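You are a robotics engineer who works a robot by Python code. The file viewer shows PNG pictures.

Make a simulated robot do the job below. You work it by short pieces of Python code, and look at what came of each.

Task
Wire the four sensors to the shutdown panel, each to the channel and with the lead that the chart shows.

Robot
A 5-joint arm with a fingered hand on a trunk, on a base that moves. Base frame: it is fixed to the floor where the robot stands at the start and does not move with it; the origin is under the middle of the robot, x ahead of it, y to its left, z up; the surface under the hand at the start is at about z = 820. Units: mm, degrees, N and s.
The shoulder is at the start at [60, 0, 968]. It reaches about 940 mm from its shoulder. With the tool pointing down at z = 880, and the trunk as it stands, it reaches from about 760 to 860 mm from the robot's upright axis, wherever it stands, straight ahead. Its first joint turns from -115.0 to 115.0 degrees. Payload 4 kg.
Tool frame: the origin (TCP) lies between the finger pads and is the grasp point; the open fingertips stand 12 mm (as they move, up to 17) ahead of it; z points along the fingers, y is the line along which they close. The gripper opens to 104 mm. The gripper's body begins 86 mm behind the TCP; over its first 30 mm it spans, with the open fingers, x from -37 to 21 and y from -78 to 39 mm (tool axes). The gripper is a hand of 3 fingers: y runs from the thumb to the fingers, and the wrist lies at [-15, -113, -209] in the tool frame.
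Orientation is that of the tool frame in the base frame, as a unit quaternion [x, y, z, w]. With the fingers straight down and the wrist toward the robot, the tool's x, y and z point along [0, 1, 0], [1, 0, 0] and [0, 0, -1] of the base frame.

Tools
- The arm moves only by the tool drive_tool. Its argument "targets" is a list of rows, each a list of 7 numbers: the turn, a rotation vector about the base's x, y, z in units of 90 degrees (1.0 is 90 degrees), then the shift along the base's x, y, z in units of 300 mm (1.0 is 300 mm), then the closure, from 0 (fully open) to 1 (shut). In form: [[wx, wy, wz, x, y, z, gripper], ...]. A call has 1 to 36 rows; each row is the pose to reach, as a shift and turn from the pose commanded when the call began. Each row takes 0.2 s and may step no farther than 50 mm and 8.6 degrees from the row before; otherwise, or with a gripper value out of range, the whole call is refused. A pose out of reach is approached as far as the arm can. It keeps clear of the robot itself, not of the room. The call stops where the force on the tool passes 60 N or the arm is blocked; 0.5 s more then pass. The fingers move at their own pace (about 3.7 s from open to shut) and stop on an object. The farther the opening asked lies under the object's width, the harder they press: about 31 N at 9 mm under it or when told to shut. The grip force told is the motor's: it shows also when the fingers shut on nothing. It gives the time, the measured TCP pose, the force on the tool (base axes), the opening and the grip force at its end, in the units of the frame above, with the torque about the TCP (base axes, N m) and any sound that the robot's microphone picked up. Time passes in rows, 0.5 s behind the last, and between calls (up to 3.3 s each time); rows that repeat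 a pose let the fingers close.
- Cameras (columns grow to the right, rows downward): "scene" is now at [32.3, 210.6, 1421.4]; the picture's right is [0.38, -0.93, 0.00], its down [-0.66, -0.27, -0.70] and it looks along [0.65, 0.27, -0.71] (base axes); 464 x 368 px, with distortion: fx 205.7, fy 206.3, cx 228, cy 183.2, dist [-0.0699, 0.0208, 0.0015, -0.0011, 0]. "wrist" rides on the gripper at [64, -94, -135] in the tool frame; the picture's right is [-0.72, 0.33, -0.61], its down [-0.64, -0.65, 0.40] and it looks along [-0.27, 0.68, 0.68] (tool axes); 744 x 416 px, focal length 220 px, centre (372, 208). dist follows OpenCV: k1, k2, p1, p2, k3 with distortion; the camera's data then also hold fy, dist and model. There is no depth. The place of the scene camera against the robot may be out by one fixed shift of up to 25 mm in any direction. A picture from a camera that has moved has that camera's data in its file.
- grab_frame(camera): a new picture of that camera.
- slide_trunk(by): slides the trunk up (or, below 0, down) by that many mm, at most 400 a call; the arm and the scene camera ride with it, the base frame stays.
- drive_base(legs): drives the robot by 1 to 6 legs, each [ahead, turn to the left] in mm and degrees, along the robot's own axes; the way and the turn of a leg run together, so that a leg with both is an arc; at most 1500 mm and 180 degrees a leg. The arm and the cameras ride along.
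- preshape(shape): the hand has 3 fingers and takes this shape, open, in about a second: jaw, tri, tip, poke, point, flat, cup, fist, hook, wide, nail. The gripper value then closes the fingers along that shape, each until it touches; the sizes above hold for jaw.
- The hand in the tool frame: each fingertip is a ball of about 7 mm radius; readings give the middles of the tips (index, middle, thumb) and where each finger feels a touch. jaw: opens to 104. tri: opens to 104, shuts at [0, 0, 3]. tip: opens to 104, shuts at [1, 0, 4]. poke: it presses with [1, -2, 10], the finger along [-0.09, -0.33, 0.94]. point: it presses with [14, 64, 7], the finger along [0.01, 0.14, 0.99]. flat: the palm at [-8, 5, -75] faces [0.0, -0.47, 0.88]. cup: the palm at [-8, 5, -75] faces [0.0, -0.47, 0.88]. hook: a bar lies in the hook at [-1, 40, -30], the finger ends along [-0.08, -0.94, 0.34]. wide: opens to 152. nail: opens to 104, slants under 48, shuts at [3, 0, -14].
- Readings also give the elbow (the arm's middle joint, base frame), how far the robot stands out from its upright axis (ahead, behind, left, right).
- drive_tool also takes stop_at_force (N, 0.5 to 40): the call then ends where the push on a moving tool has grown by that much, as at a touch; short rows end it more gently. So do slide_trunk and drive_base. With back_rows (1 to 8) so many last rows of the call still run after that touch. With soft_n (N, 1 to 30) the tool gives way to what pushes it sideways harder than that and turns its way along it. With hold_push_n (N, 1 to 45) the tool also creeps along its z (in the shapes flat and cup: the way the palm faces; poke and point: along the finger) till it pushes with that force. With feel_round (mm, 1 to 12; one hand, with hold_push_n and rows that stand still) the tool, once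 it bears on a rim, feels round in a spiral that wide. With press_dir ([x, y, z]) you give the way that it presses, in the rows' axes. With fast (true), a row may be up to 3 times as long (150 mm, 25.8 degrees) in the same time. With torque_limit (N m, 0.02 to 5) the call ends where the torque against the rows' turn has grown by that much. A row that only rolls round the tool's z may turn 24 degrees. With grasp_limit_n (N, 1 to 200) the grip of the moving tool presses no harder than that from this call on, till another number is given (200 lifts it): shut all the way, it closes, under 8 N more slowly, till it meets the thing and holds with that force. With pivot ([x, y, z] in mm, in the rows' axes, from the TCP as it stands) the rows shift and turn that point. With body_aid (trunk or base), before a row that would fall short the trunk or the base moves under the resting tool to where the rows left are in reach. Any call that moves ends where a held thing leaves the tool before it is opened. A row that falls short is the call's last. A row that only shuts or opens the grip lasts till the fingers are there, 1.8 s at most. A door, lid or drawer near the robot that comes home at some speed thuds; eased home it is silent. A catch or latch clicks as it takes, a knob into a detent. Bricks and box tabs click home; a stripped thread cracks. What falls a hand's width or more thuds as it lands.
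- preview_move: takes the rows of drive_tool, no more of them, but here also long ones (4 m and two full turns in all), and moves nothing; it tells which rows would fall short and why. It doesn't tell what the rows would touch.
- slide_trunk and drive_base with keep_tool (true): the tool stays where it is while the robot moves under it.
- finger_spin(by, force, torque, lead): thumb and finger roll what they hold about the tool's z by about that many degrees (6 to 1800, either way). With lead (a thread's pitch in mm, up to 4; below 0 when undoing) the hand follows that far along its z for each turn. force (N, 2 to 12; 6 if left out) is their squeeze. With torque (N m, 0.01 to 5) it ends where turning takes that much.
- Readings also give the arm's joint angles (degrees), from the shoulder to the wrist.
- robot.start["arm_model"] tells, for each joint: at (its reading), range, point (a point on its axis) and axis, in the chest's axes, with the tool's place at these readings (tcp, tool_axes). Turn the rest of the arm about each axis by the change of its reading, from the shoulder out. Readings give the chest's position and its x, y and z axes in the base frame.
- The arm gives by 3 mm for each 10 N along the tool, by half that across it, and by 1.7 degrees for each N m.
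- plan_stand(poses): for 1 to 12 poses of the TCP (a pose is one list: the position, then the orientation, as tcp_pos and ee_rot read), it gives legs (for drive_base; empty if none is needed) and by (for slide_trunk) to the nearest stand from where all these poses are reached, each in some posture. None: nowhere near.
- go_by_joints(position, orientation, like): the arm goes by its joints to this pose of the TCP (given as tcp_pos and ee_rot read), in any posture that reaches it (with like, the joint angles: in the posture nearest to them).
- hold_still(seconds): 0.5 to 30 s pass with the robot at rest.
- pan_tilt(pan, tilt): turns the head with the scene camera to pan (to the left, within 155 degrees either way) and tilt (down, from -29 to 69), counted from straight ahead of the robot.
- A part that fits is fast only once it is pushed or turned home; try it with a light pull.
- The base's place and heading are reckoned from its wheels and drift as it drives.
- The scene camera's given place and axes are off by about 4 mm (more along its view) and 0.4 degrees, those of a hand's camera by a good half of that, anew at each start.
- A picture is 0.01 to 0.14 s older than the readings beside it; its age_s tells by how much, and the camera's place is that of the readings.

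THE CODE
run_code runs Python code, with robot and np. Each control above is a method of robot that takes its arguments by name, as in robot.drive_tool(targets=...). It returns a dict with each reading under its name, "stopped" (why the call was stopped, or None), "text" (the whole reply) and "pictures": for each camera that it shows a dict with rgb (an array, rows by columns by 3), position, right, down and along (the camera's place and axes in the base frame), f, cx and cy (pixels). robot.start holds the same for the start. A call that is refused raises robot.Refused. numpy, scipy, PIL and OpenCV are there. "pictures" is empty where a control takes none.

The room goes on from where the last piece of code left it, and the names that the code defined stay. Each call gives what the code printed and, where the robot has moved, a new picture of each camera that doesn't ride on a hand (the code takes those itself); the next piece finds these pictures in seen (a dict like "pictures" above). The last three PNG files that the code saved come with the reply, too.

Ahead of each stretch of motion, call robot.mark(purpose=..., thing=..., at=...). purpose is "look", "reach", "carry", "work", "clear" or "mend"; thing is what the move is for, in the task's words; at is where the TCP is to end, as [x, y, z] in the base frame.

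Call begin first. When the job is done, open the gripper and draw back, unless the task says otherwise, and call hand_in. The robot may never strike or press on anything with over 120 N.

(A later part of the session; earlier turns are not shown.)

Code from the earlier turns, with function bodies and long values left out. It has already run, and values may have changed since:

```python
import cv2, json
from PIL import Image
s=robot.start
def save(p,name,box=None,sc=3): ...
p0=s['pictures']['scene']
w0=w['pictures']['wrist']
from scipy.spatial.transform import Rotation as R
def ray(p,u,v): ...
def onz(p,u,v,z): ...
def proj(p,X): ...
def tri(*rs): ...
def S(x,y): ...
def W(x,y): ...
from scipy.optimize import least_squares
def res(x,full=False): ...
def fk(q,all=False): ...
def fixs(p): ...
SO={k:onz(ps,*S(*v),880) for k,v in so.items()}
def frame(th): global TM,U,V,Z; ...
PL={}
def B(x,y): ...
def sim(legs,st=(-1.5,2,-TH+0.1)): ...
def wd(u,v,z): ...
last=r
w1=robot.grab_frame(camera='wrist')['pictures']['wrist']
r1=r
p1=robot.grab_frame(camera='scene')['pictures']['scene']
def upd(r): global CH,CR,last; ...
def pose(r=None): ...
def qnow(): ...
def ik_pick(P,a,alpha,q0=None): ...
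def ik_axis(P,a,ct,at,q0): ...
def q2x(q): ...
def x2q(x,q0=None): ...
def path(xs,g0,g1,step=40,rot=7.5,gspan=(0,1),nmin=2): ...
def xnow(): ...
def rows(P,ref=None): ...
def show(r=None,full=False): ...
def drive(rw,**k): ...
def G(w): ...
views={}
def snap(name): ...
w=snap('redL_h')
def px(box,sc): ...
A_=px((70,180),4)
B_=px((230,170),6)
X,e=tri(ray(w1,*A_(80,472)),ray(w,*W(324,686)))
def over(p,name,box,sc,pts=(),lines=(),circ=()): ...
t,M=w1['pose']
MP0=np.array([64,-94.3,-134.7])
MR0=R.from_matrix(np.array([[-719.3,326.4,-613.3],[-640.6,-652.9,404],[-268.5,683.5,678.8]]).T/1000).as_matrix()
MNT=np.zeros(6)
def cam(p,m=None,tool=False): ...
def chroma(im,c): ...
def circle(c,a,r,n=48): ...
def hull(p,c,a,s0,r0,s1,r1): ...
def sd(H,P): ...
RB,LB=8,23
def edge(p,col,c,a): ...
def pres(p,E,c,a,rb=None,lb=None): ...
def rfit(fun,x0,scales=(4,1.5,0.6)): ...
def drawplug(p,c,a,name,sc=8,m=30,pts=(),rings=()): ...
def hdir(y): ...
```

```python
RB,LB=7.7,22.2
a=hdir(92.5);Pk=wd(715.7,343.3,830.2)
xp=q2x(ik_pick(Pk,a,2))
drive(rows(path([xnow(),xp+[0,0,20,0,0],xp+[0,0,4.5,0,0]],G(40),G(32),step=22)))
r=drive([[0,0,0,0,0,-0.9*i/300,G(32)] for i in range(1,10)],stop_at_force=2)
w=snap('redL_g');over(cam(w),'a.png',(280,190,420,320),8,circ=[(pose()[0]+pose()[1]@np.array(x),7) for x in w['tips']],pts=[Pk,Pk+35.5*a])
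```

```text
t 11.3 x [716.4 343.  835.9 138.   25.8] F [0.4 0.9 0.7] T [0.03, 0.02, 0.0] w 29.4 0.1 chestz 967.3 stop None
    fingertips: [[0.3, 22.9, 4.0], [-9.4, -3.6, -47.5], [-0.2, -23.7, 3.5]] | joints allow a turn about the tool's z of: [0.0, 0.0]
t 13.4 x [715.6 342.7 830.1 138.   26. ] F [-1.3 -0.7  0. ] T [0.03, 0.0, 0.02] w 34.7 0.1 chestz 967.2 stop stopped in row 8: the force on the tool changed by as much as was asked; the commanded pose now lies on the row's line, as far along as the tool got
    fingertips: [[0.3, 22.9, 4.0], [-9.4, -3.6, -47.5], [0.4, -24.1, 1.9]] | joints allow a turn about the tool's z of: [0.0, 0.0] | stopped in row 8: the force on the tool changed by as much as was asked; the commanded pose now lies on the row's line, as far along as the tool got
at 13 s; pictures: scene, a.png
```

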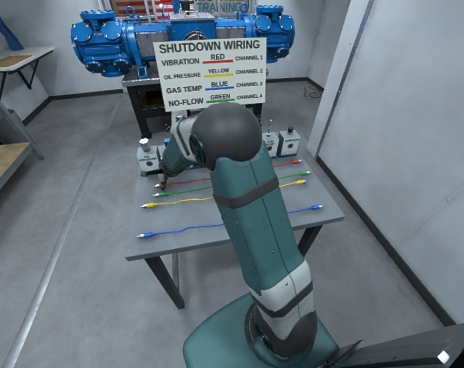

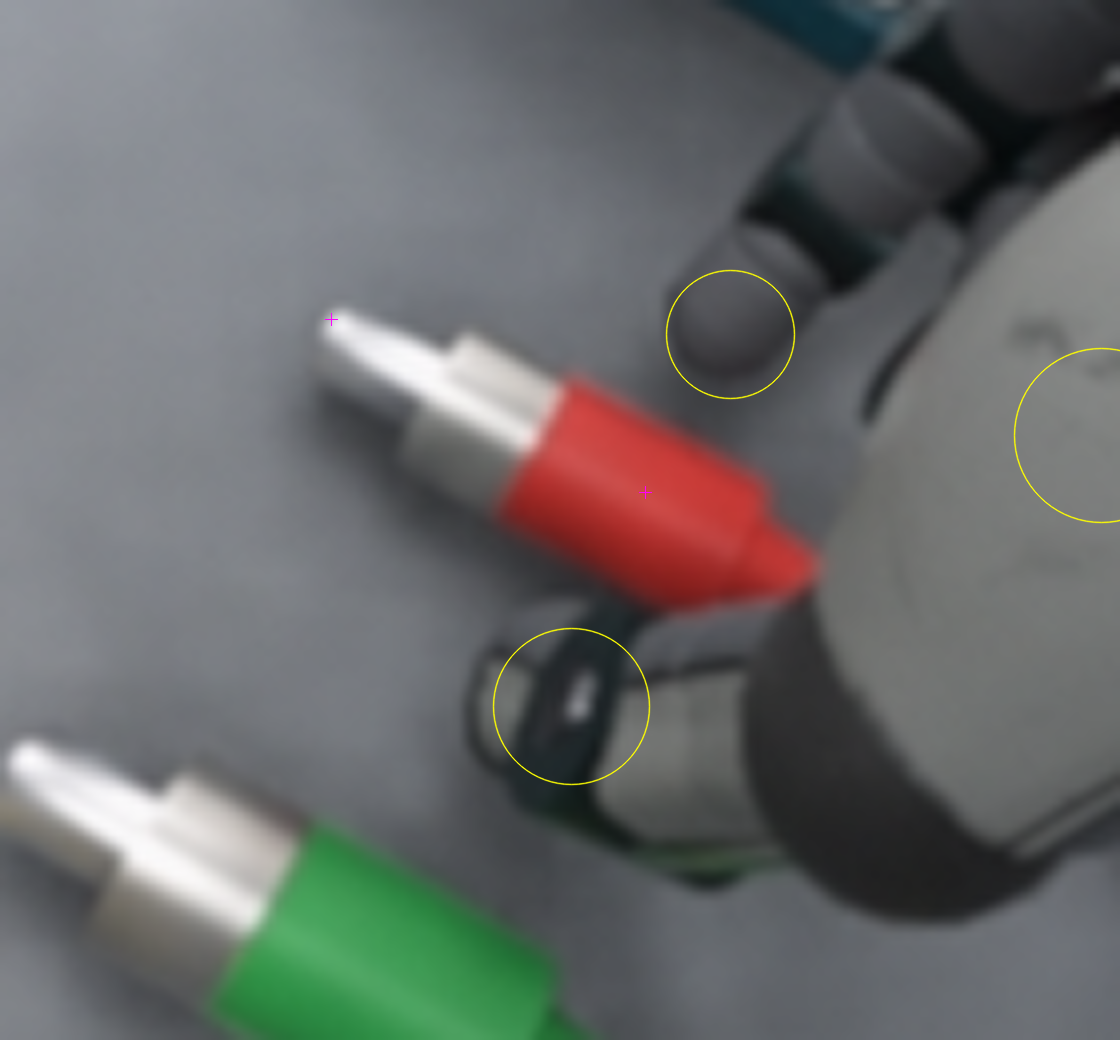

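```python
r=drive([[0,0,0,0,0,0,1.0]])
w=snap('redL_c');over(cam(w),'a.png',(280,190,420,320),8,circ=[(pose()[0]+pose()[1]@np.array(x),7) for x in w['tips']],pts=[Pk,Pk+35.5*a])
```

```text
t 15.1 x [715.7 342.6 830.1 138.   25.9] F [0.  0.  0.1] T [0.02, -0.01, -0.02] w 7.1 31.4 chestz 967.3 stop None
    mean force: [0.21, 0.04, 0.12] | fingertips: [[0.6, 10.2, 3.9], [-8.7, -4.0, -52.0], [-0.5, -13.5, 2.9]] | touch: [[0.6, 6.4, 4.0], -, [1.2, -9.2, 3.6]] | joints allow a turn about the tool's z of: [0.0, 0.0]
at 15 s; pictures: scene, a.png
```

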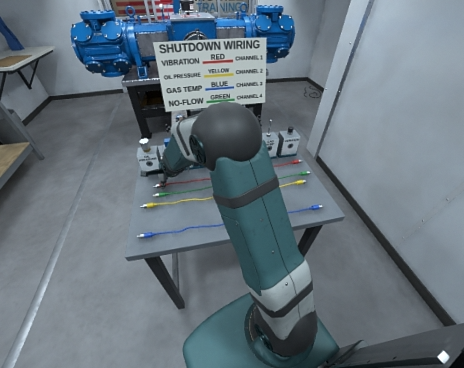

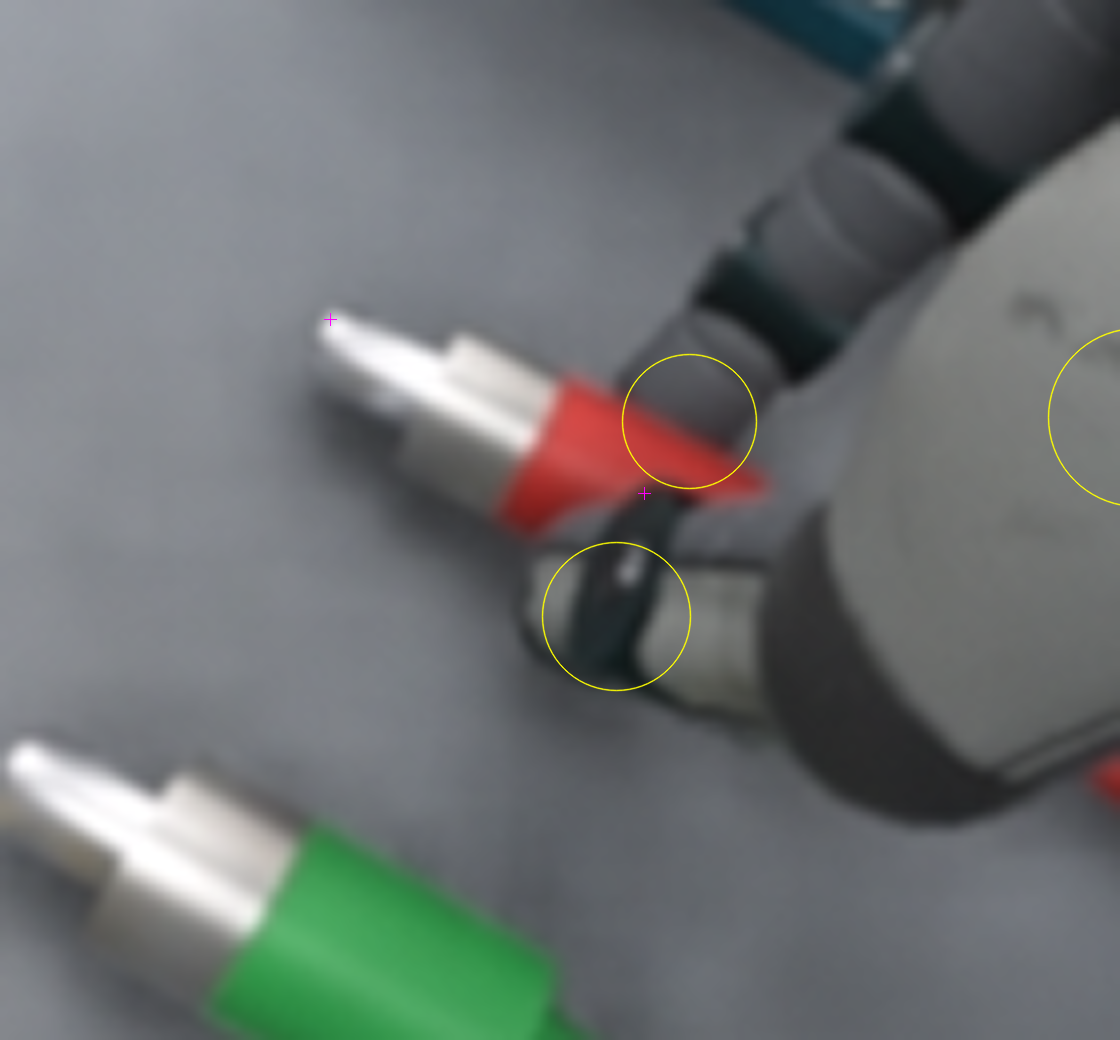

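```python
from scipy.ndimage import map_coordinates,gaussian_filter
from scipy.optimize import minimize
views['w0']=w0
sviews={'p0':p0,'p1':p1}
RR=12.5
def ringfit(p,X,sign,free=False,rng=5):
    g=gaussian_filter(p['rgb'].astype(float).mean(2),0.5)
    C=proj(p,circle(X,U,RR,60))[:-1];c0=proj(p,X)[0]
    tn=np.roll(C,-1,0)-np.roll(C,1,0);n=np.stack([tn[:,1],-tn[:,0]],1);n/=np.linalg.norm(n,axis=1)[:,None]
    if ((C-c0)*n).sum()<0:n=-n
    x0,y0=np.maximum(C.min(0)-15,0).astype(int);x1,y1=(C.max(0)+15).astype(int)
    gg=cv2.resize(g[y0:y1,x0:x1],None,fx=6,fy=6,interpolation=cv2.INTER_CUBIC)
    def I(P): P=(P-[x0,y0]+.5)*6-.5;return map_coordinates(gg,[P[:,1],P[:,0]],order=1,mode='nearest')
    def sc(x):
        Cc=c0+(C-c0)*(1+x[2]/10 if free else 1)+x[:2]
        return -np.mean(np.arcsinh(sign*(I(Cc-.6*n)-I(Cc+.6*n))/15))
    best=min(((sc(np.array([i,j,0.])),i,j) for i in np.arange(-rng,rng+.1,.5) for j in np.arange(-rng,rng+.1,.5)))
    x=np.array([best[1],best[2],0.])
    f=minimize(sc,x,method='Nelder-Mead',options={'initial_simplex':np.r_[[x],x+np.eye(3)*.3],'xatol':.01})
    return c0+f.x[:2],f.x,-f.fun
SK={k:np.array([795,(TM@v)[1],883.]) for k,v in SO.items()}
robs={}
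def getview(n): return cam(views[n]) if n in views else fixs(sviews[n])
def addrings(n,ks,free=True,rng=5):
    for k in ks:
        c,x,q=ringfit(getview(n),wd(*SK[k]),1 if k in '1234' else -1,free,rng if n in views else 2);robs[n,k]=c;print(n,k,c,x[:2],round(RR*(1+x[2]/10),1),round(q,2))
addrings('redL_h',['oil']);addrings('redL_c',['oil']);addrings('w1',['oil','nof','1','2','3','4']);addrings('w0',['3','4','gas','vib']);addrings('p0',list(SK));addrings('p1',['oil','nof','1','vib'])
save(w,'a.png',None,2)
```

```text
redL_h oil [344.2 163.1] [0.1 0.1] 12.6 2.05
redL_c oil [373.8 131. ] [-1. -0.] 12.8 2.0
w1 oil [230.8 237.1] [-2.2 -1. ] 11.2 1.78
w1 nof [266.  278.7] [-1.5 -1.1] 11.3 1.85
w1 1 [305.5 326. ] [-1.2 -1.3] 13.4 1.67
w1 2 [324.5 348.6] [-1.2 -1.6] 13.2 1.62
w1 3 [343.  370.5] [-0.7 -1.5] 13.2 1.55
w1 4 [361.4 392.2] [-0.5 -1.7] 13.3 1.49
w0 3 [ 59.2 155.2] [ 1.3 -0.4] 13.3 1.79
w0 4 [116.  171.4] [ 1.  -0.7] 13.4 1.77
w0 gas [205.4 197.1] [ 0.2 -1.1] 11.7 1.85
w0 vib [262.5 213.3] [ 0.3 -1.3] 11.5 1.93
p0 oil [174.5 157.2] [0.  0.1] 12.2 2.25
p0 nof [198.6 156.5] [-0.  0.] 12.2 2.18
p0 1 [227.2 155.9] [-0.   0.1] 13.3 2.22
p0 2 [241.2 155.5] [-0.1  0.1] 13.3 2.21
p0 3 [255.  155.2] [0.1 0. ] 13.2 2.11
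p0 4 [268.7 155. ] [-0.1  0.1] 13.2 2.09
p0 gas [296.2 154.6] [-0.5  0.2] 11.4 2.12
p0 vib [319.1 154. ] [-0.5 -0.2] 12.0 2.2
p1 oil [149.  163.4] [-0.3  0.4] 12.3 2.16
p1 nof [173.7 160. ] [-0.5  0.3] 12.3 2.27
p1 1 [202.5 156.3] [-0.4  0.2] 13.3 2.31
p1 vib [290.  145.5] [-0.9  0.1] 11.6 2.22
at 15 s; pictures: a.png
```

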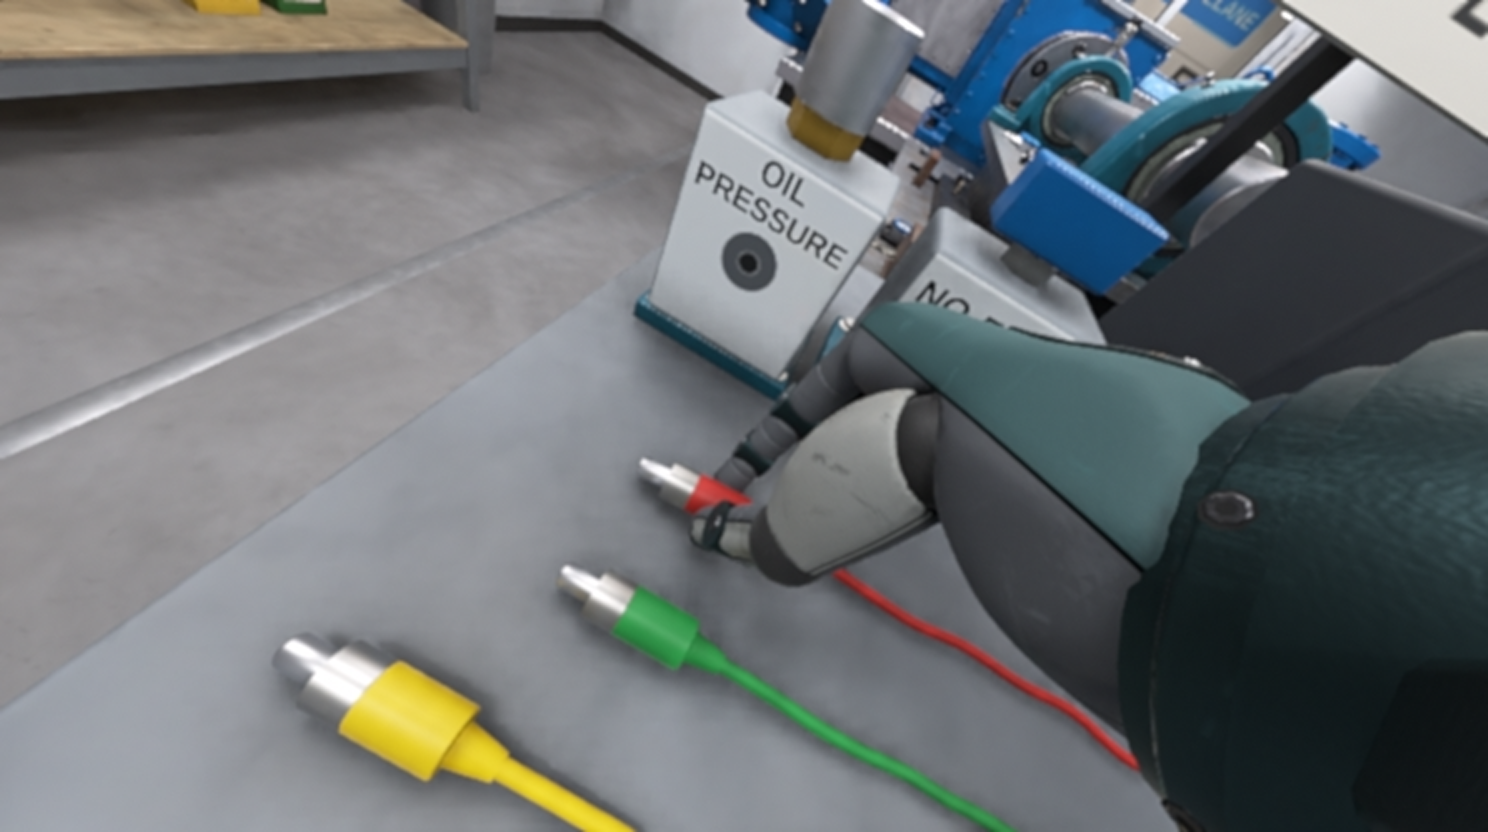

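```python
PLG={k:TM@v+[-2,0,2] for k,v in PL.items()};PLG['redL']=np.array([715.9,343.5,830.3]);PY={k:90. if k[-1]=='L' else -90. for k in PL}
ZP=830.2
def addplug(n,k,img=None):
    p=getview(n);E=edge(p,k[0],wd(*PLG[k]),hdir(PY[k]))
    f=rfit(lambda x:pres(p,E,wd(x[0],x[1],ZP),hdir(x[2])),[*PLG[k][:2],PY[k]])
    c=wd(*f.x[:2],ZP);robs[n,k]=proj(p,c)[0];print(n,k,f.x,'inl',(abs(f.fun)<.6).sum())
    if img: drawplug(p,c,hdir(f.x[2]),img,m=20)
    return c,hdir(f.x[2])
for n in ['w1','redL_h','redL_g']:
    for k in ['redL','greenL','yelL']: addplug(n,k)
for k in ['redR','greenR','yelR','blueR']: addplug('w0',k)
for k in ['greenL','yelL']: addplug('redL_c',k)
addrings('redL_g',['oil'])
extra=[]  # (view, point, tool-frame position, sigma)
extra.append(('redL_c','redL',np.array([0.9,-1.2,3.8]),np.array([100,.5,.7])))
def ba():
    global MNT,VP,ZP,FACE
    vn=sorted({n for n,k in robs}|{e[0] for e in extra});pn=sorted({k for n,k in robs})
    P0={**SK,**PLG}
    x0=np.r_[MNT,0,795,884,795,884,830,np.zeros(6*len(vn)),np.concatenate([P0[k] for k in pn])]
    def un(x): return x[:6],x[6:12],dict(zip(vn,x[12:12+6*len(vn)].reshape(-1,6))),dict(zip(pn,x[12+6*len(vn):].reshape(-1,3)))
    byv={n:[k for m,k in robs if m==n] for n in vn}
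    cache={}
    def e(x):
        m,(sl,u1,z1,u2,z2,zp),vp,P=un(x);o=[m[:3]/1.5,m[3:]/.25,[(z1-z2)/2,(u1-u2)/3]]
        for n in vn:
            d=vp[n];ks=byv[n]
            sg=[.4,.4,.4,.1,.1,.1] if n in views else [8,8,8,.5,.5,.5]
            if n=='w0': sg=[4,4,.5,.1,.1,.4]
            o.append(d/sg)
            if not ks: continue
            X=np.array([P[k] for k in ks]);key=(n,m.tobytes(),d.tobytes(),X.tobytes())
            if key not in cache:
                Q=R.from_rotvec(np.radians(d[3:])).as_matrix()
                if n in views:
                    p=dict(views[n]);t,M=p['pose'];p['pose']=(t+d[:3],Q@M);p=cam(p,m)
                else:
                    p=fixs(sviews[n]);p['position']=p['position']+d[:3]
                    for k in ['right','down','along']: p[k]=Q@p[k]
                cache[key]=(proj(p,X@TM)-[robs[n,k] for k in ks]).ravel()/(.3 if n in views else .15)
            o.append(cache[key])
        for k,X in P.items():
            if k in SK:
                uu,zz=(u1,z1) if k in '1234' else (u2,z2);o.append([(X[0]-uu-np.radians(sl)*(X[1]-80))/.3,(X[2]-zz)/.2])
            else: o+=[[(X[2]-zp)/.3],(X-P0[k])/50]
        for n,k,c,sg in extra:
            t,M=views[n]['pose'];o.append((M.T@(wd(*P[k])-t-vp[n][:3])-c)/sg)
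        return np.concatenate(o)
    f=least_squares(e,x0,loss='soft_l1',f_scale=2,max_nfev=25)
    MNT,FACE,VP,P=un(f.x);ZP=FACE[5]
    print('cost',round(f.cost,1),len(f.fun)-len(f.x),'mount',MNT[:3],MNT[3:]*100,'face',FACE)
    for k,X in P.items():
        (SK if k in SK else PLG)[k]=X.copy()
    print({k:list(v.round(1).tolist()) for k,v in P.items()})
ba()
```

```text
w1 redL [715.8 346.4  93. ] inl 89
w1 greenL [665.3 345.5  90.7] inl 99
w1 yelL [619.8 386.9  90.5] inl 121
redL_h redL [715.9 343.3  92.1] inl 100
redL_h greenL [665.3 342.5  90.2] inl 205
redL_h yelL [619.7 383.8  90.2] inl 277
redL_g redL [714.6 344.   92.6] inl 144
redL_g greenL [663.8 343.4  90.1] inl 237
redL_g yelL [618.4 385.   90.2] inl 357
w0 redR [ 747.4 -236.9  -87. ] inl 73
w0 greenR [ 669.2 -239.7  -89.7] inl 91
w0 yelR [ 623.1 -198.9  -89.6] inl 110
w0 blueR [ 492.  -199.2  -90.9] inl 137
redL_c greenL [663.9 343.3  90.1] inl 237
redL_c yelL [618.4 385.   90.2] inl 353
redL_g oil [374. 131.] [-0.8 -0. ] 12.8 1.97
cost 10.4 78 mount [-0.4  0.7  0. ] [-28.3  -5.3 -20.5] face [ -0.4 794.3 883.2 794.1 883.5 830.2]
{'1': [793.7, 168.6, 883.2], '2': [794.1, 110.5, 883.2], '3': [794.5, 52.6, 883.2], '4': [794.9, -5.2, 883.3], 'blueR': [490.7, -198.5, 830.2], 'gas': [795.5, -122.4, 883.4], 'greenL': [664.1, 342.3, 830.2], 'greenR': [667.9, -238.9, 830.2], 'nof': [792.7, 286.5, 883.5], 'oil': [791.9, 385.4, 883.5], 'redL': [714.5, 343.2, 830.2], 'redR': [745.9, -236.0, 830.2], 'vib': [796.3, -222.4, 883.5], 'yelL': [618.5, 383.8, 830.2], 'yelR': [621.9, -198.1, 830.2]}
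at 15 s; pictures: none, as the robot has not moved
```

```python
UA=hdir(0.4);TIP=35.5
t,M=views['redL_c']['pose'];ct=M.T@(wd(*PLG['redL'])-t);at=M.T@hdir(92.8);print(ct,at*100)
def xins(k,gap,sg,off=(0,0)): return q2x(ik_axis(wd(*SK[k])-(TIP+gap)*UA+off[0]*V+off[1]*Z,UA,ct,at,[0,40,80,40,sg*110]))
xi=xins('1',14,1);x0=xnow()
robot.mark(purpose='carry',thing='red lead, plug for channel 1',at=list(fk(x2q(xins('1',-13,1)))[0]))
mid=(x0+xi)/2;mid[0]=715;mid[2]=890
rw=rows(path([x0,x0+[0,0,45,0,0],mid,xi+[-25,0,0,0,0],xi],1,1,step=30))
print(len(rw),robot.preview_move(targets=rw)['text'])
drive(rw);print(xi)
w=snap('redL_i');t,M=pose();drawplug(cam(w),t+M@ct,M@at,'a.png',rings=[wd(*SK['1'])]);save(w,'b.png',None,2)
```

```text
[ 1.6 -1.2  4. ] [95.6 -0.6 29.2]
16 every row is in reach
fingertips at the last pose, as now bent (base frame): [[614.0, 450.0, 876.0], [600.0, 419.0, 924.0], [606.0, 465.0, 891.0]]
t 19.0 x [744.1 168.7 881.  166.8 106.5] F [ 0.7 -0.5 -0.7] T [0.02, 0.0, -0.01] w 6.9 31.5 chestz 967.3 stop None
    fingertips: [[0.6, 10.2, 3.9], [-9.2, -2.0, -59.3], [-0.1, -13.0, 2.0]] | touch: [[0.5, 6.2, 4.5], -, [0.0, -8.4, 3.3]] | joints allow a turn about the tool's z of: [0.0, 0.0]
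[743.6 167.4 882.3 166.6 106.2]
a.png origin [264 175] scale 8
at 19 s; pictures: scene, a.png, b.png
```

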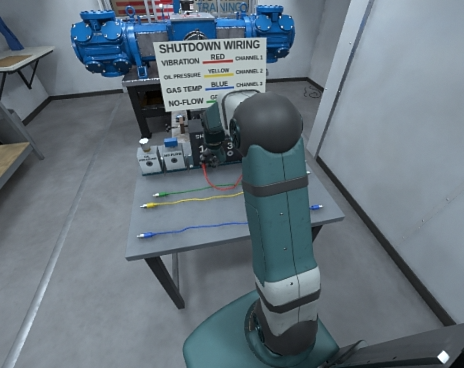

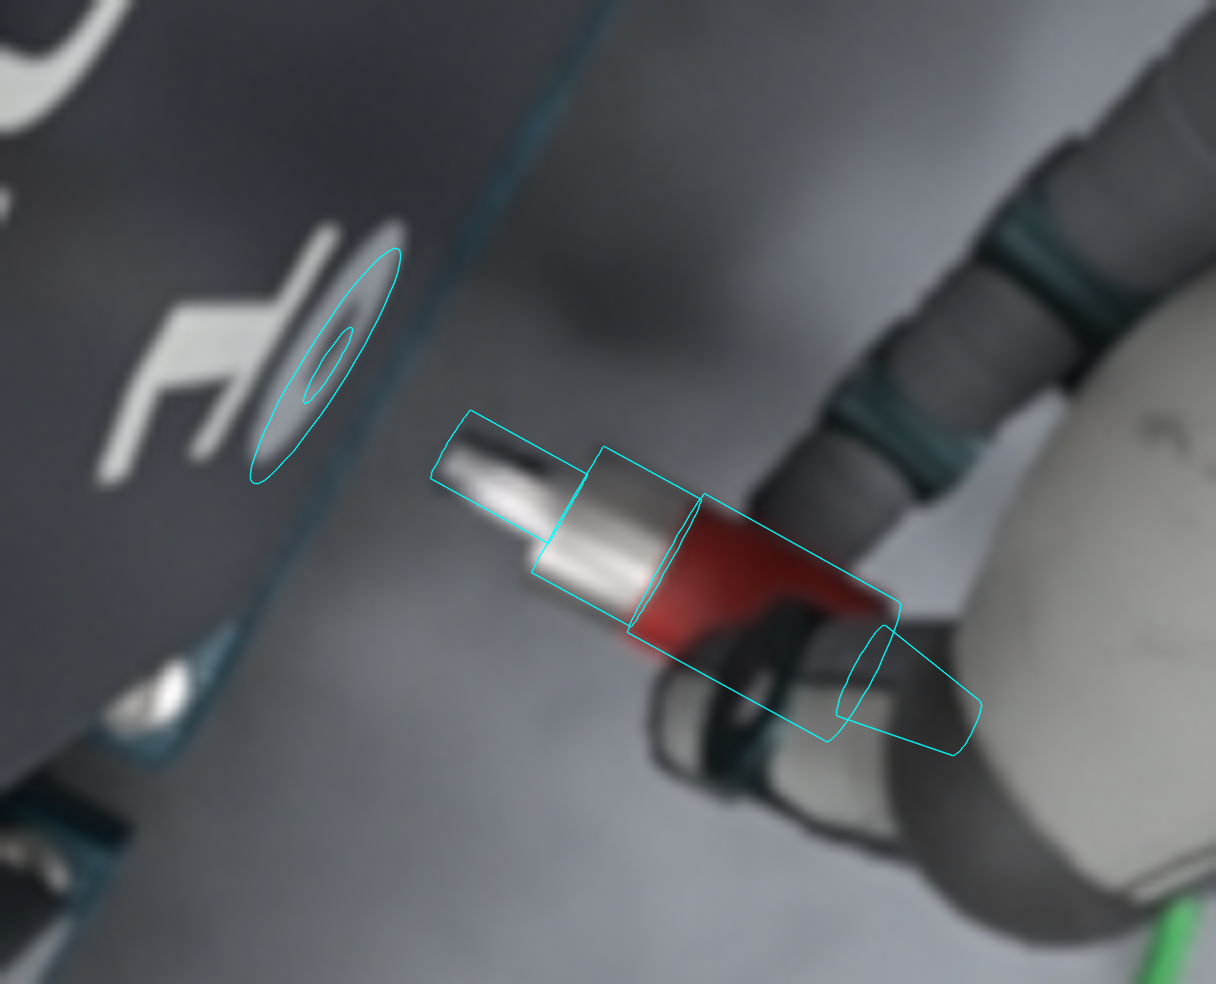

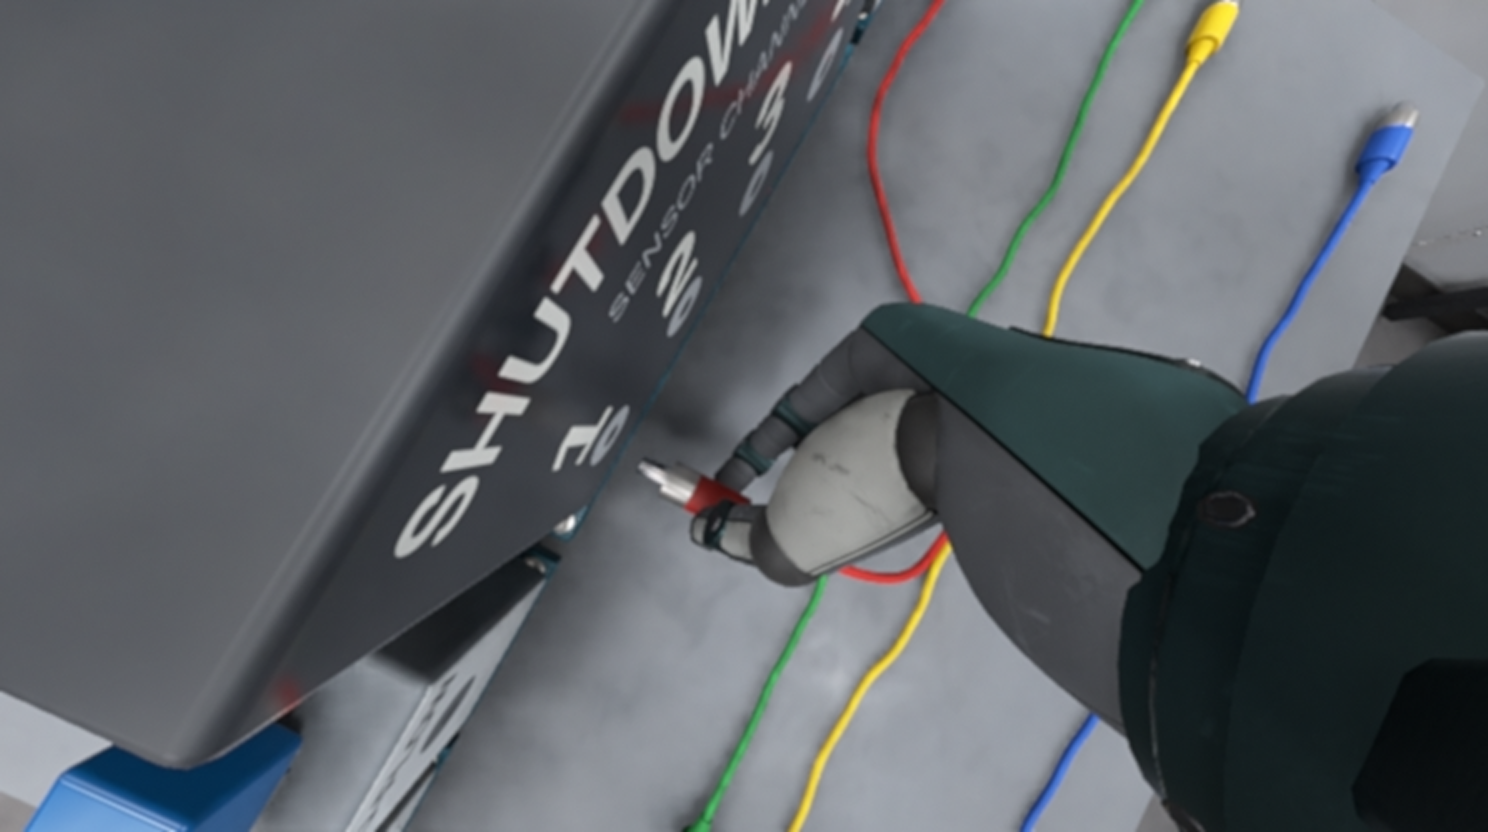

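```python
addrings('redL_i',['1','2','3','4'])
for k in ['yelR','blueR']: addplug('redL_i',k)
ba()
def touchmid():
    import re
    l=[l for l in last['text'].split('\n') if l.startswith('touch')]
    if not l: return None
    T=[eval(x) for x in re.findall(r'\[[-\d., ]+\]',l[0])]
    return np.mean(T,0) if len(T)==2 else None
def inhand(n,col,c0,a0,tip=None,img='a.png',rings=()):
    p=cam(views[n],tool=True);E=edge(p,col,c0,a0);tm=touchmid()
    e1=np.array([0,1.,0]);e2=np.cross(a0,e1)
    def un(x):
        a=a0+np.radians(x[3])*e1+np.radians(x[4])*e2;return c0+x[:3],a/np.linalg.norm(a)
    x=np.zeros(5)
    for th in (3,1.5,0.9):
        r_=pres(p,E,*un(x));Ei=E[(r_>-th)&(r_<1.5*th)]
        def e(x):
            c,a=un(x);o=[pres(p,Ei,c,a)/2,x/[1.2,1,1,2,4]]
            if tip is not None: o.append((proj(p,c+(TIP-3.5)*a)[0]-tip)/.4)
            if tm is not None: d=tm-c;o.append((d-(d@a)*a)/.7)
            return np.concatenate(o)
        x=rfit(e,x,(3,)).x
    c,a=un(x);print('inhand',x,'c',c,'a',a*100,len(Ei))
    t,M=views[n]['pose'];drawplug(cam(views[n]),t+M@c,M@a,img,rings=[wd(*SK[k]) for k in rings])
    for k in rings: print('tip-socket',TM@(t+M@(c+TIP*a))-SK[k],'axis',TM@M@a*57.3)
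    return c,a
t,M=views['redL_c']['pose'];ct0=M.T@(wd(*PLG['redL'])-t);at0=M.T@hdir(92.8)
ct,at=inhand('redL_i','r',ct0,at0,tip=px((264,175),8)(477,466),rings=['1'])
```

```text
redL_i 1 [304.8 217.3] [ 0.2 -2.9] 13.3 1.63
redL_i 2 [342. 153.] [ 0.1 -2.6] 13.2 1.6
redL_i 3 [377.6  91.6] [-0.2 -1.9] 13.0 1.3
redL_i 4 [411.9  32.5] [-0.4 -1.6] 12.8 1.34
redL_i yelR [ 625.3 -196.2  -89.6] inl 126
redL_i blueR [ 495.3 -197.6  -90.7] inl 120
cost 12.6 90 mount [-1.5 -0.2 -0.3] [-20.6  -0.2 -19.8] face [ -0.5 794.2 883.2 794.3 883.3 829.3]
{'1': [793.6, 167.2, 883.2], '2': [794.0, 109.1, 883.2], '3': [794.4, 51.2, 883.2], '4': [794.9, -6.6, 883.3], 'blueR': [490.9, -201.0, 829.3], 'gas': [795.9, -123.9, 883.3], 'greenL': [663.8, 341.1, 829.3], 'greenR': [668.6, -241.0, 829.3], 'nof': [792.7, 285.2, 883.4], 'oil': [791.7, 384.3, 883.3], 'redL': [714.5, 342.0, 829.4], 'redR': [746.9, -237.9, 829.3], 'vib': [796.9, -224.0, 883.4], 'yelL': [618.0, 382.8, 829.3], 'yelR': [622.4, -200.0, 829.2]}
inhand [-0.1 -0.7  0.1  0.2  0.2] c [ 0.1 -2.   4.6] a [95.5 -0.2 29.6] 82
a.png origin [265 172] scale 8
tip-socket [-14.6   3.7  -1.9] axis [57.3  0.3 -0.5]
at 19 s; pictures: a.png
```

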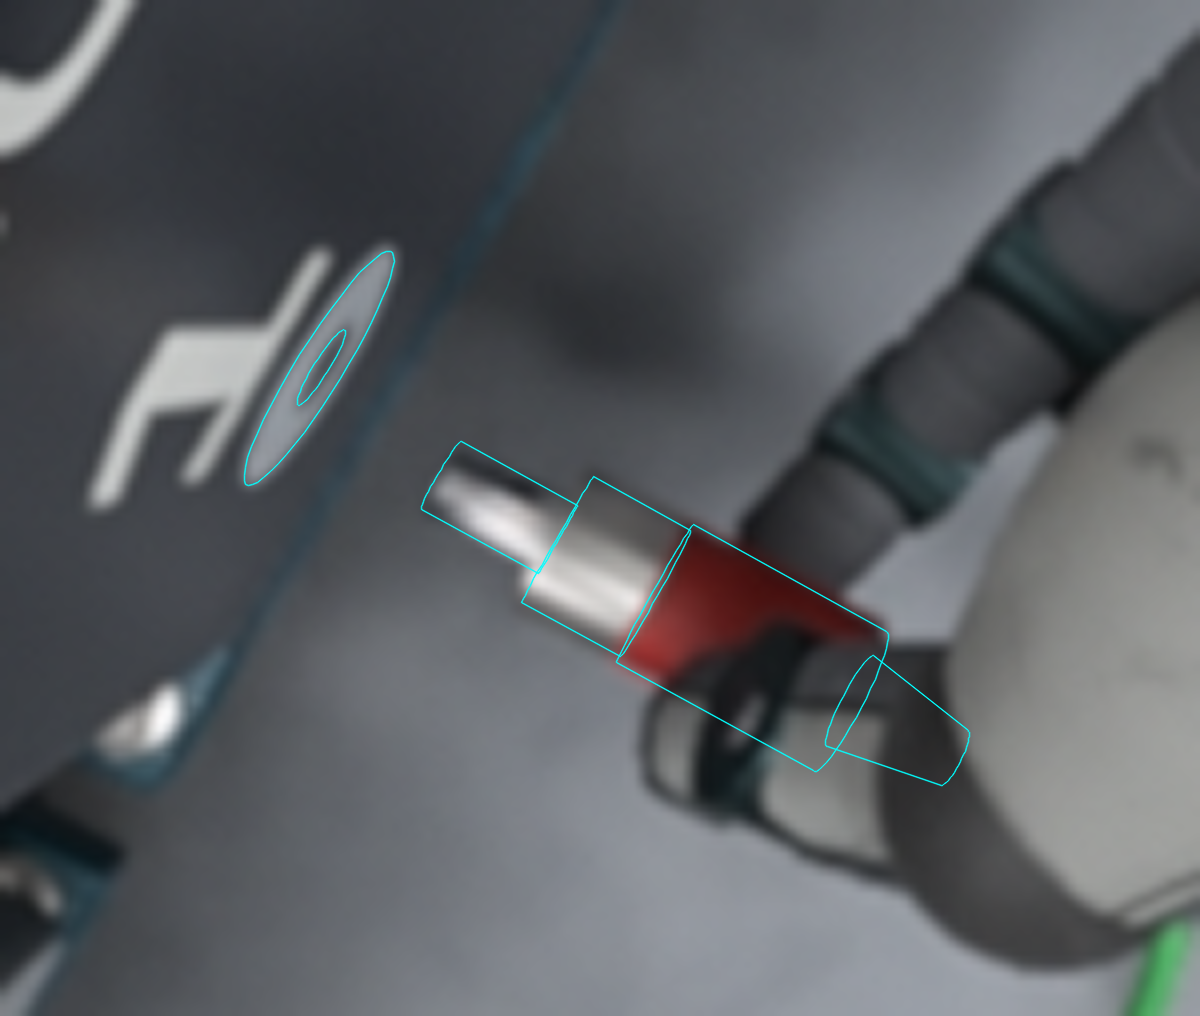

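```python
UA=hdir(0.5)
def tiperr(k):
    t,M=pose();return TM@(t+M@(ct+TIP*at))-SK[k]
def insrows(k,gaps,fr,off=(0,0),g=1.0):
    t,M=pose();e=t+M@ct-wd(*SK[k])-off[0]*V-off[1]*Z;e-=(e@UA)*UA;a0=M@at;q=qnow()
    ref=fk(ik_axis(t+M@ct,a0,ct,at,q));P=[]
    for i,gp in enumerate(gaps):
        f=fr[min(i,len(fr)-1)];a=a0*(1-f)+UA*f;a/=np.linalg.norm(a)
        q=ik_axis(wd(*SK[k])+off[0]*V+off[1]*Z-(TIP+gp)*UA+(1-f)*e,a,ct,at,q);P.append(fk(q)+(g,))
    return rows(P,ref)
drive(insrows('1',[10,6,4],[.6,1]));print(tiperr('1'))
w=snap('redL_j');addrings('redL_j',['1']);t,M=pose();drawplug(cam(w),t+M@ct,M@at,'a.png',rings=[wd(*SK['1'])])
```

```text
t 19.9 x [755.7 164.6 883.7 166.4 105.8] F [0.1 0.3 0.5] T [-0.04, 0.03, 0.02] w 6.9 31.3 chestz 967.3 stop None
    fingertips: [[0.6, 10.2, 3.9], [-9.2, -2.0, -59.3], [-0.1, -13.0, 2.0]] | touch: [[1.6, 5.6, 3.6], -, [-0.3, -8.2, 3.7]] | joints allow a turn about the tool's z of: [0.0, 0.0]
[-3.  -0.4  1. ]
redL_j 1 [316.4 227.7] [ 0.5 -1.3] 12.8 1.18
a.png origin [276 184] scale 8
at 20 s; pictures: scene, a.png
```

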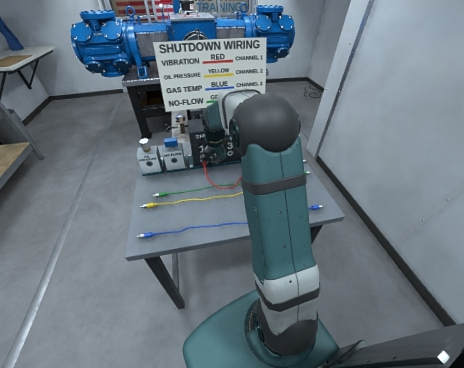

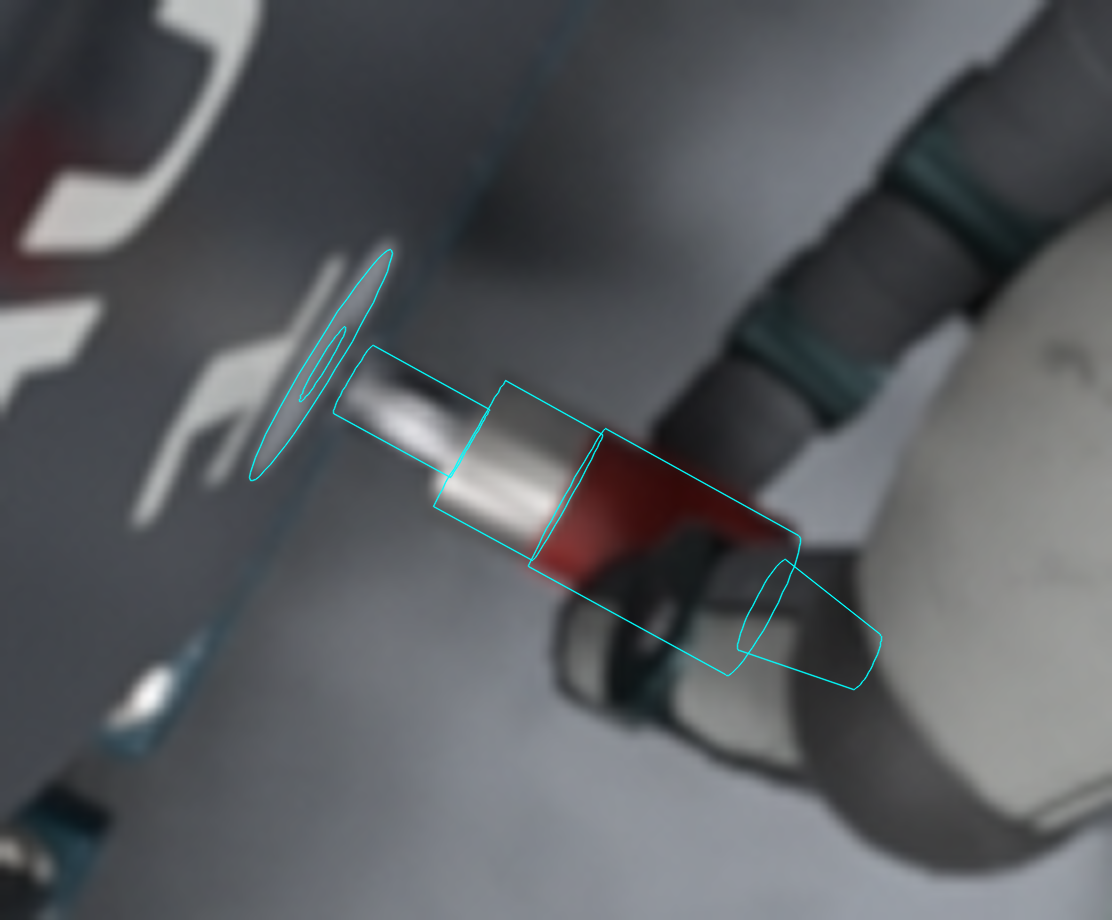

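```python
robot.mark(purpose='work',thing='red lead, plug into channel 1',at=list(pose()[0]+16*UA))
drive(insrows('1',np.arange(1.5,-17,-1.5),[.5,1],off=(-.9,.4)),stop_at_force=10);print(tiperr('1'))
w=snap('redL_k');t,M=pose();drawplug(cam(w),t+M@ct,M@at,'a.png',rings=[wd(*SK['1'])])
```

```text
t 22.9 x [766.7 161.4 883.2 166.6 105. ] F [-2.5  0.7  0.1] T [-0.03, 0.0, -0.02] w 7.0 31.5 chestz 967.3 stop stopped in row 13: the force on the tool changed by as much as was asked; the commanded pose now lies on the row's line, as far along as the tool got
    fingertips: [[0.6, 10.2, 3.9], [-9.2, -2.0, -59.3], [-1.2, -12.5, 1.9]] | touch: [[0.8, 5.8, 4.0], -, [-0.8, -8.6, 3.1]] | joints allow a turn about the tool's z of: [0.0, 0.0] | stopped in row 13: the force on the tool changed by as much as was asked; the commanded pose now lies on the row's line, as far along as the tool got
[ 7.9 -3.4  0.4]
a.png origin [287 195] scale 8
at 23 s; pictures: scene, a.png
```

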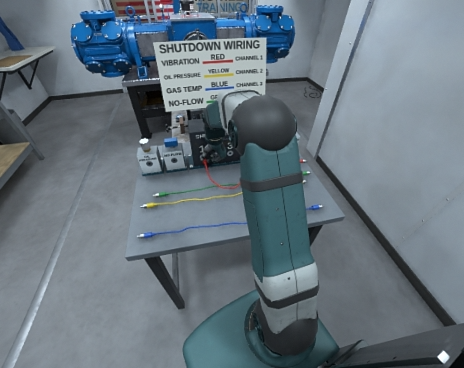

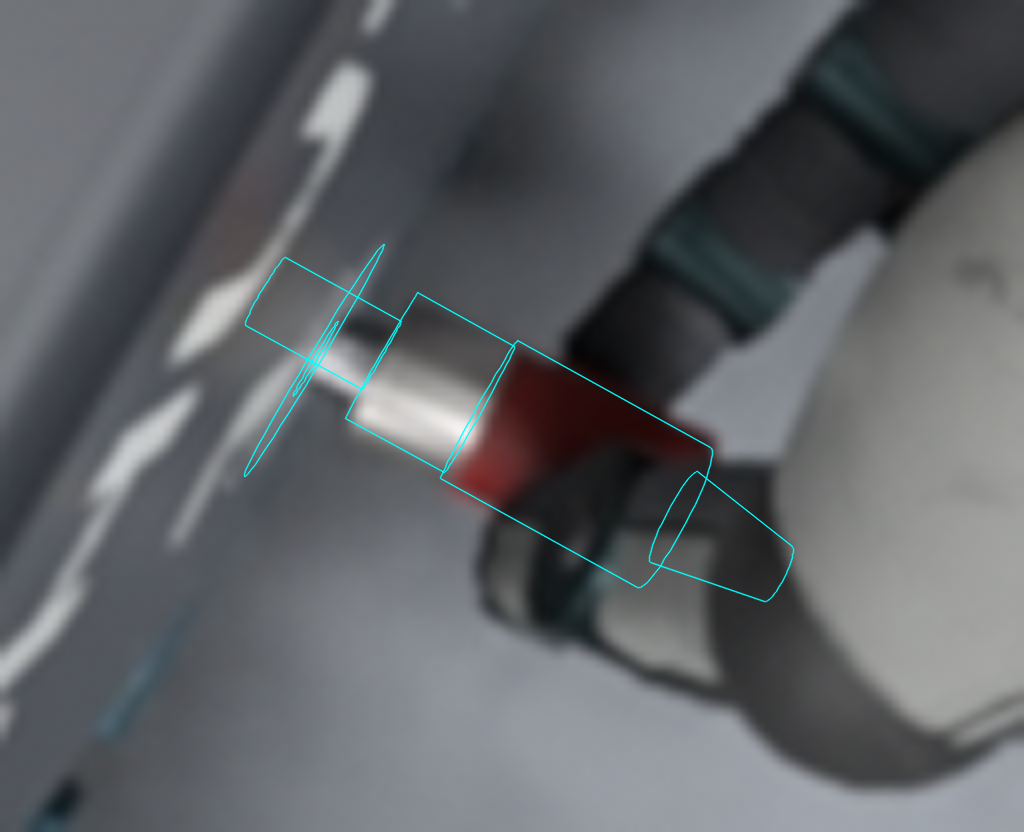

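```python
drive(insrows('1',np.arange(-10,-26,-1.5),[.5,1],off=(-1.2,.4)),stop_at_force=20);print(tiperr('1'))
w=snap('redL_l');t,M=pose();drawplug(cam(w),t+M@ct,M@at,'a.png',rings=[wd(*SK['1'])])
```

```text
t 25.5 x [776.3 164.8 883.7 166.6 105.6] F [-18.5  -1.8   3.5] T [-0.05, 0.17, -0.11] w 6.9 31.5 chestz 969.2 stop None
    fingertips: [[0.6, 10.2, 3.9], [-9.2, -2.0, -59.3], [-4.9, -12.3, 2.1]] | touch: [[1.0, 7.7, 3.8], -, [-5.7, -7.7, 2.6]] | joints allow a turn about the tool's z of: [0.0, 0.0] | heard: snap
[17.6 -0.1  1. ]
a.png origin [287 196] scale 8
at 26 s; pictures: scene, a.png
```

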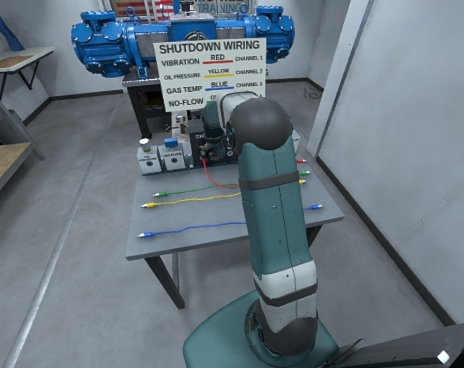

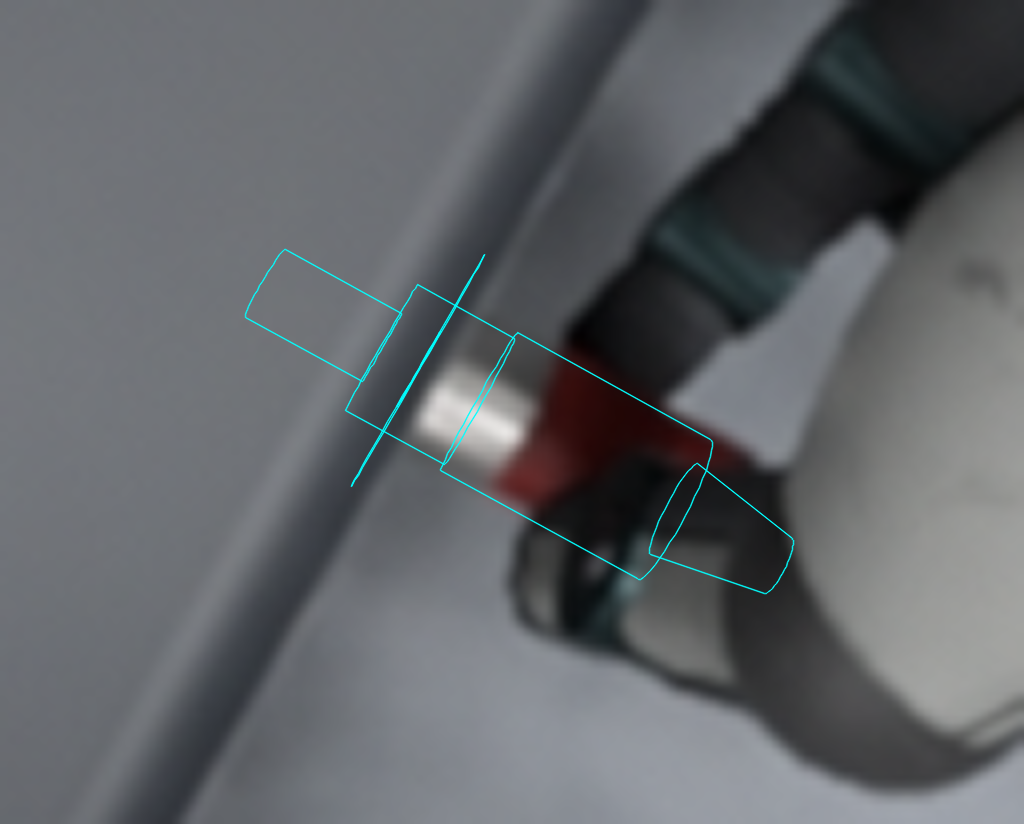

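```python
def axial(ds,g=1.0):
    t,M=pose();a0=M@at;q=ik_axis(t+M@ct,a0,ct,at,qnow());ref=fk(q)
    return rows([fk(ik_axis(t+M@ct+d*UA,a0,ct,at,q))+(g,) for d in ds],ref)
drive(axial([-5,-9,-12,-13.5]));print(tiperr('1'))
w=snap('redL_m');t,M=pose();drawplug(cam(w),t+M@ct,M@at,'a.png',rings=[wd(*SK['1'])]);save(w,'b.png',None,2)
```

```text
t 26.5 x [774.4 164.6 881.3 165.8 105.7] F [ 5.  -2.9 -0.8] T [-0.01, 0.06, -0.09] w 7.0 31.1 chestz 967.7 stop None
    fingertips: [[0.6, 10.2, 3.9], [-9.2, -2.0, -59.3], [-2.0, -11.1, 2.5]] | touch: [[1.5, 6.9, 3.9], -, [-2.8, -8.0, 1.8]] | joints allow a turn about the tool's z of: [0.0, 0.0]
[15.7 -0.4 -1. ]
a.png origin [287 196] scale 8
at 27 s; pictures: scene, a.png, b.png
```

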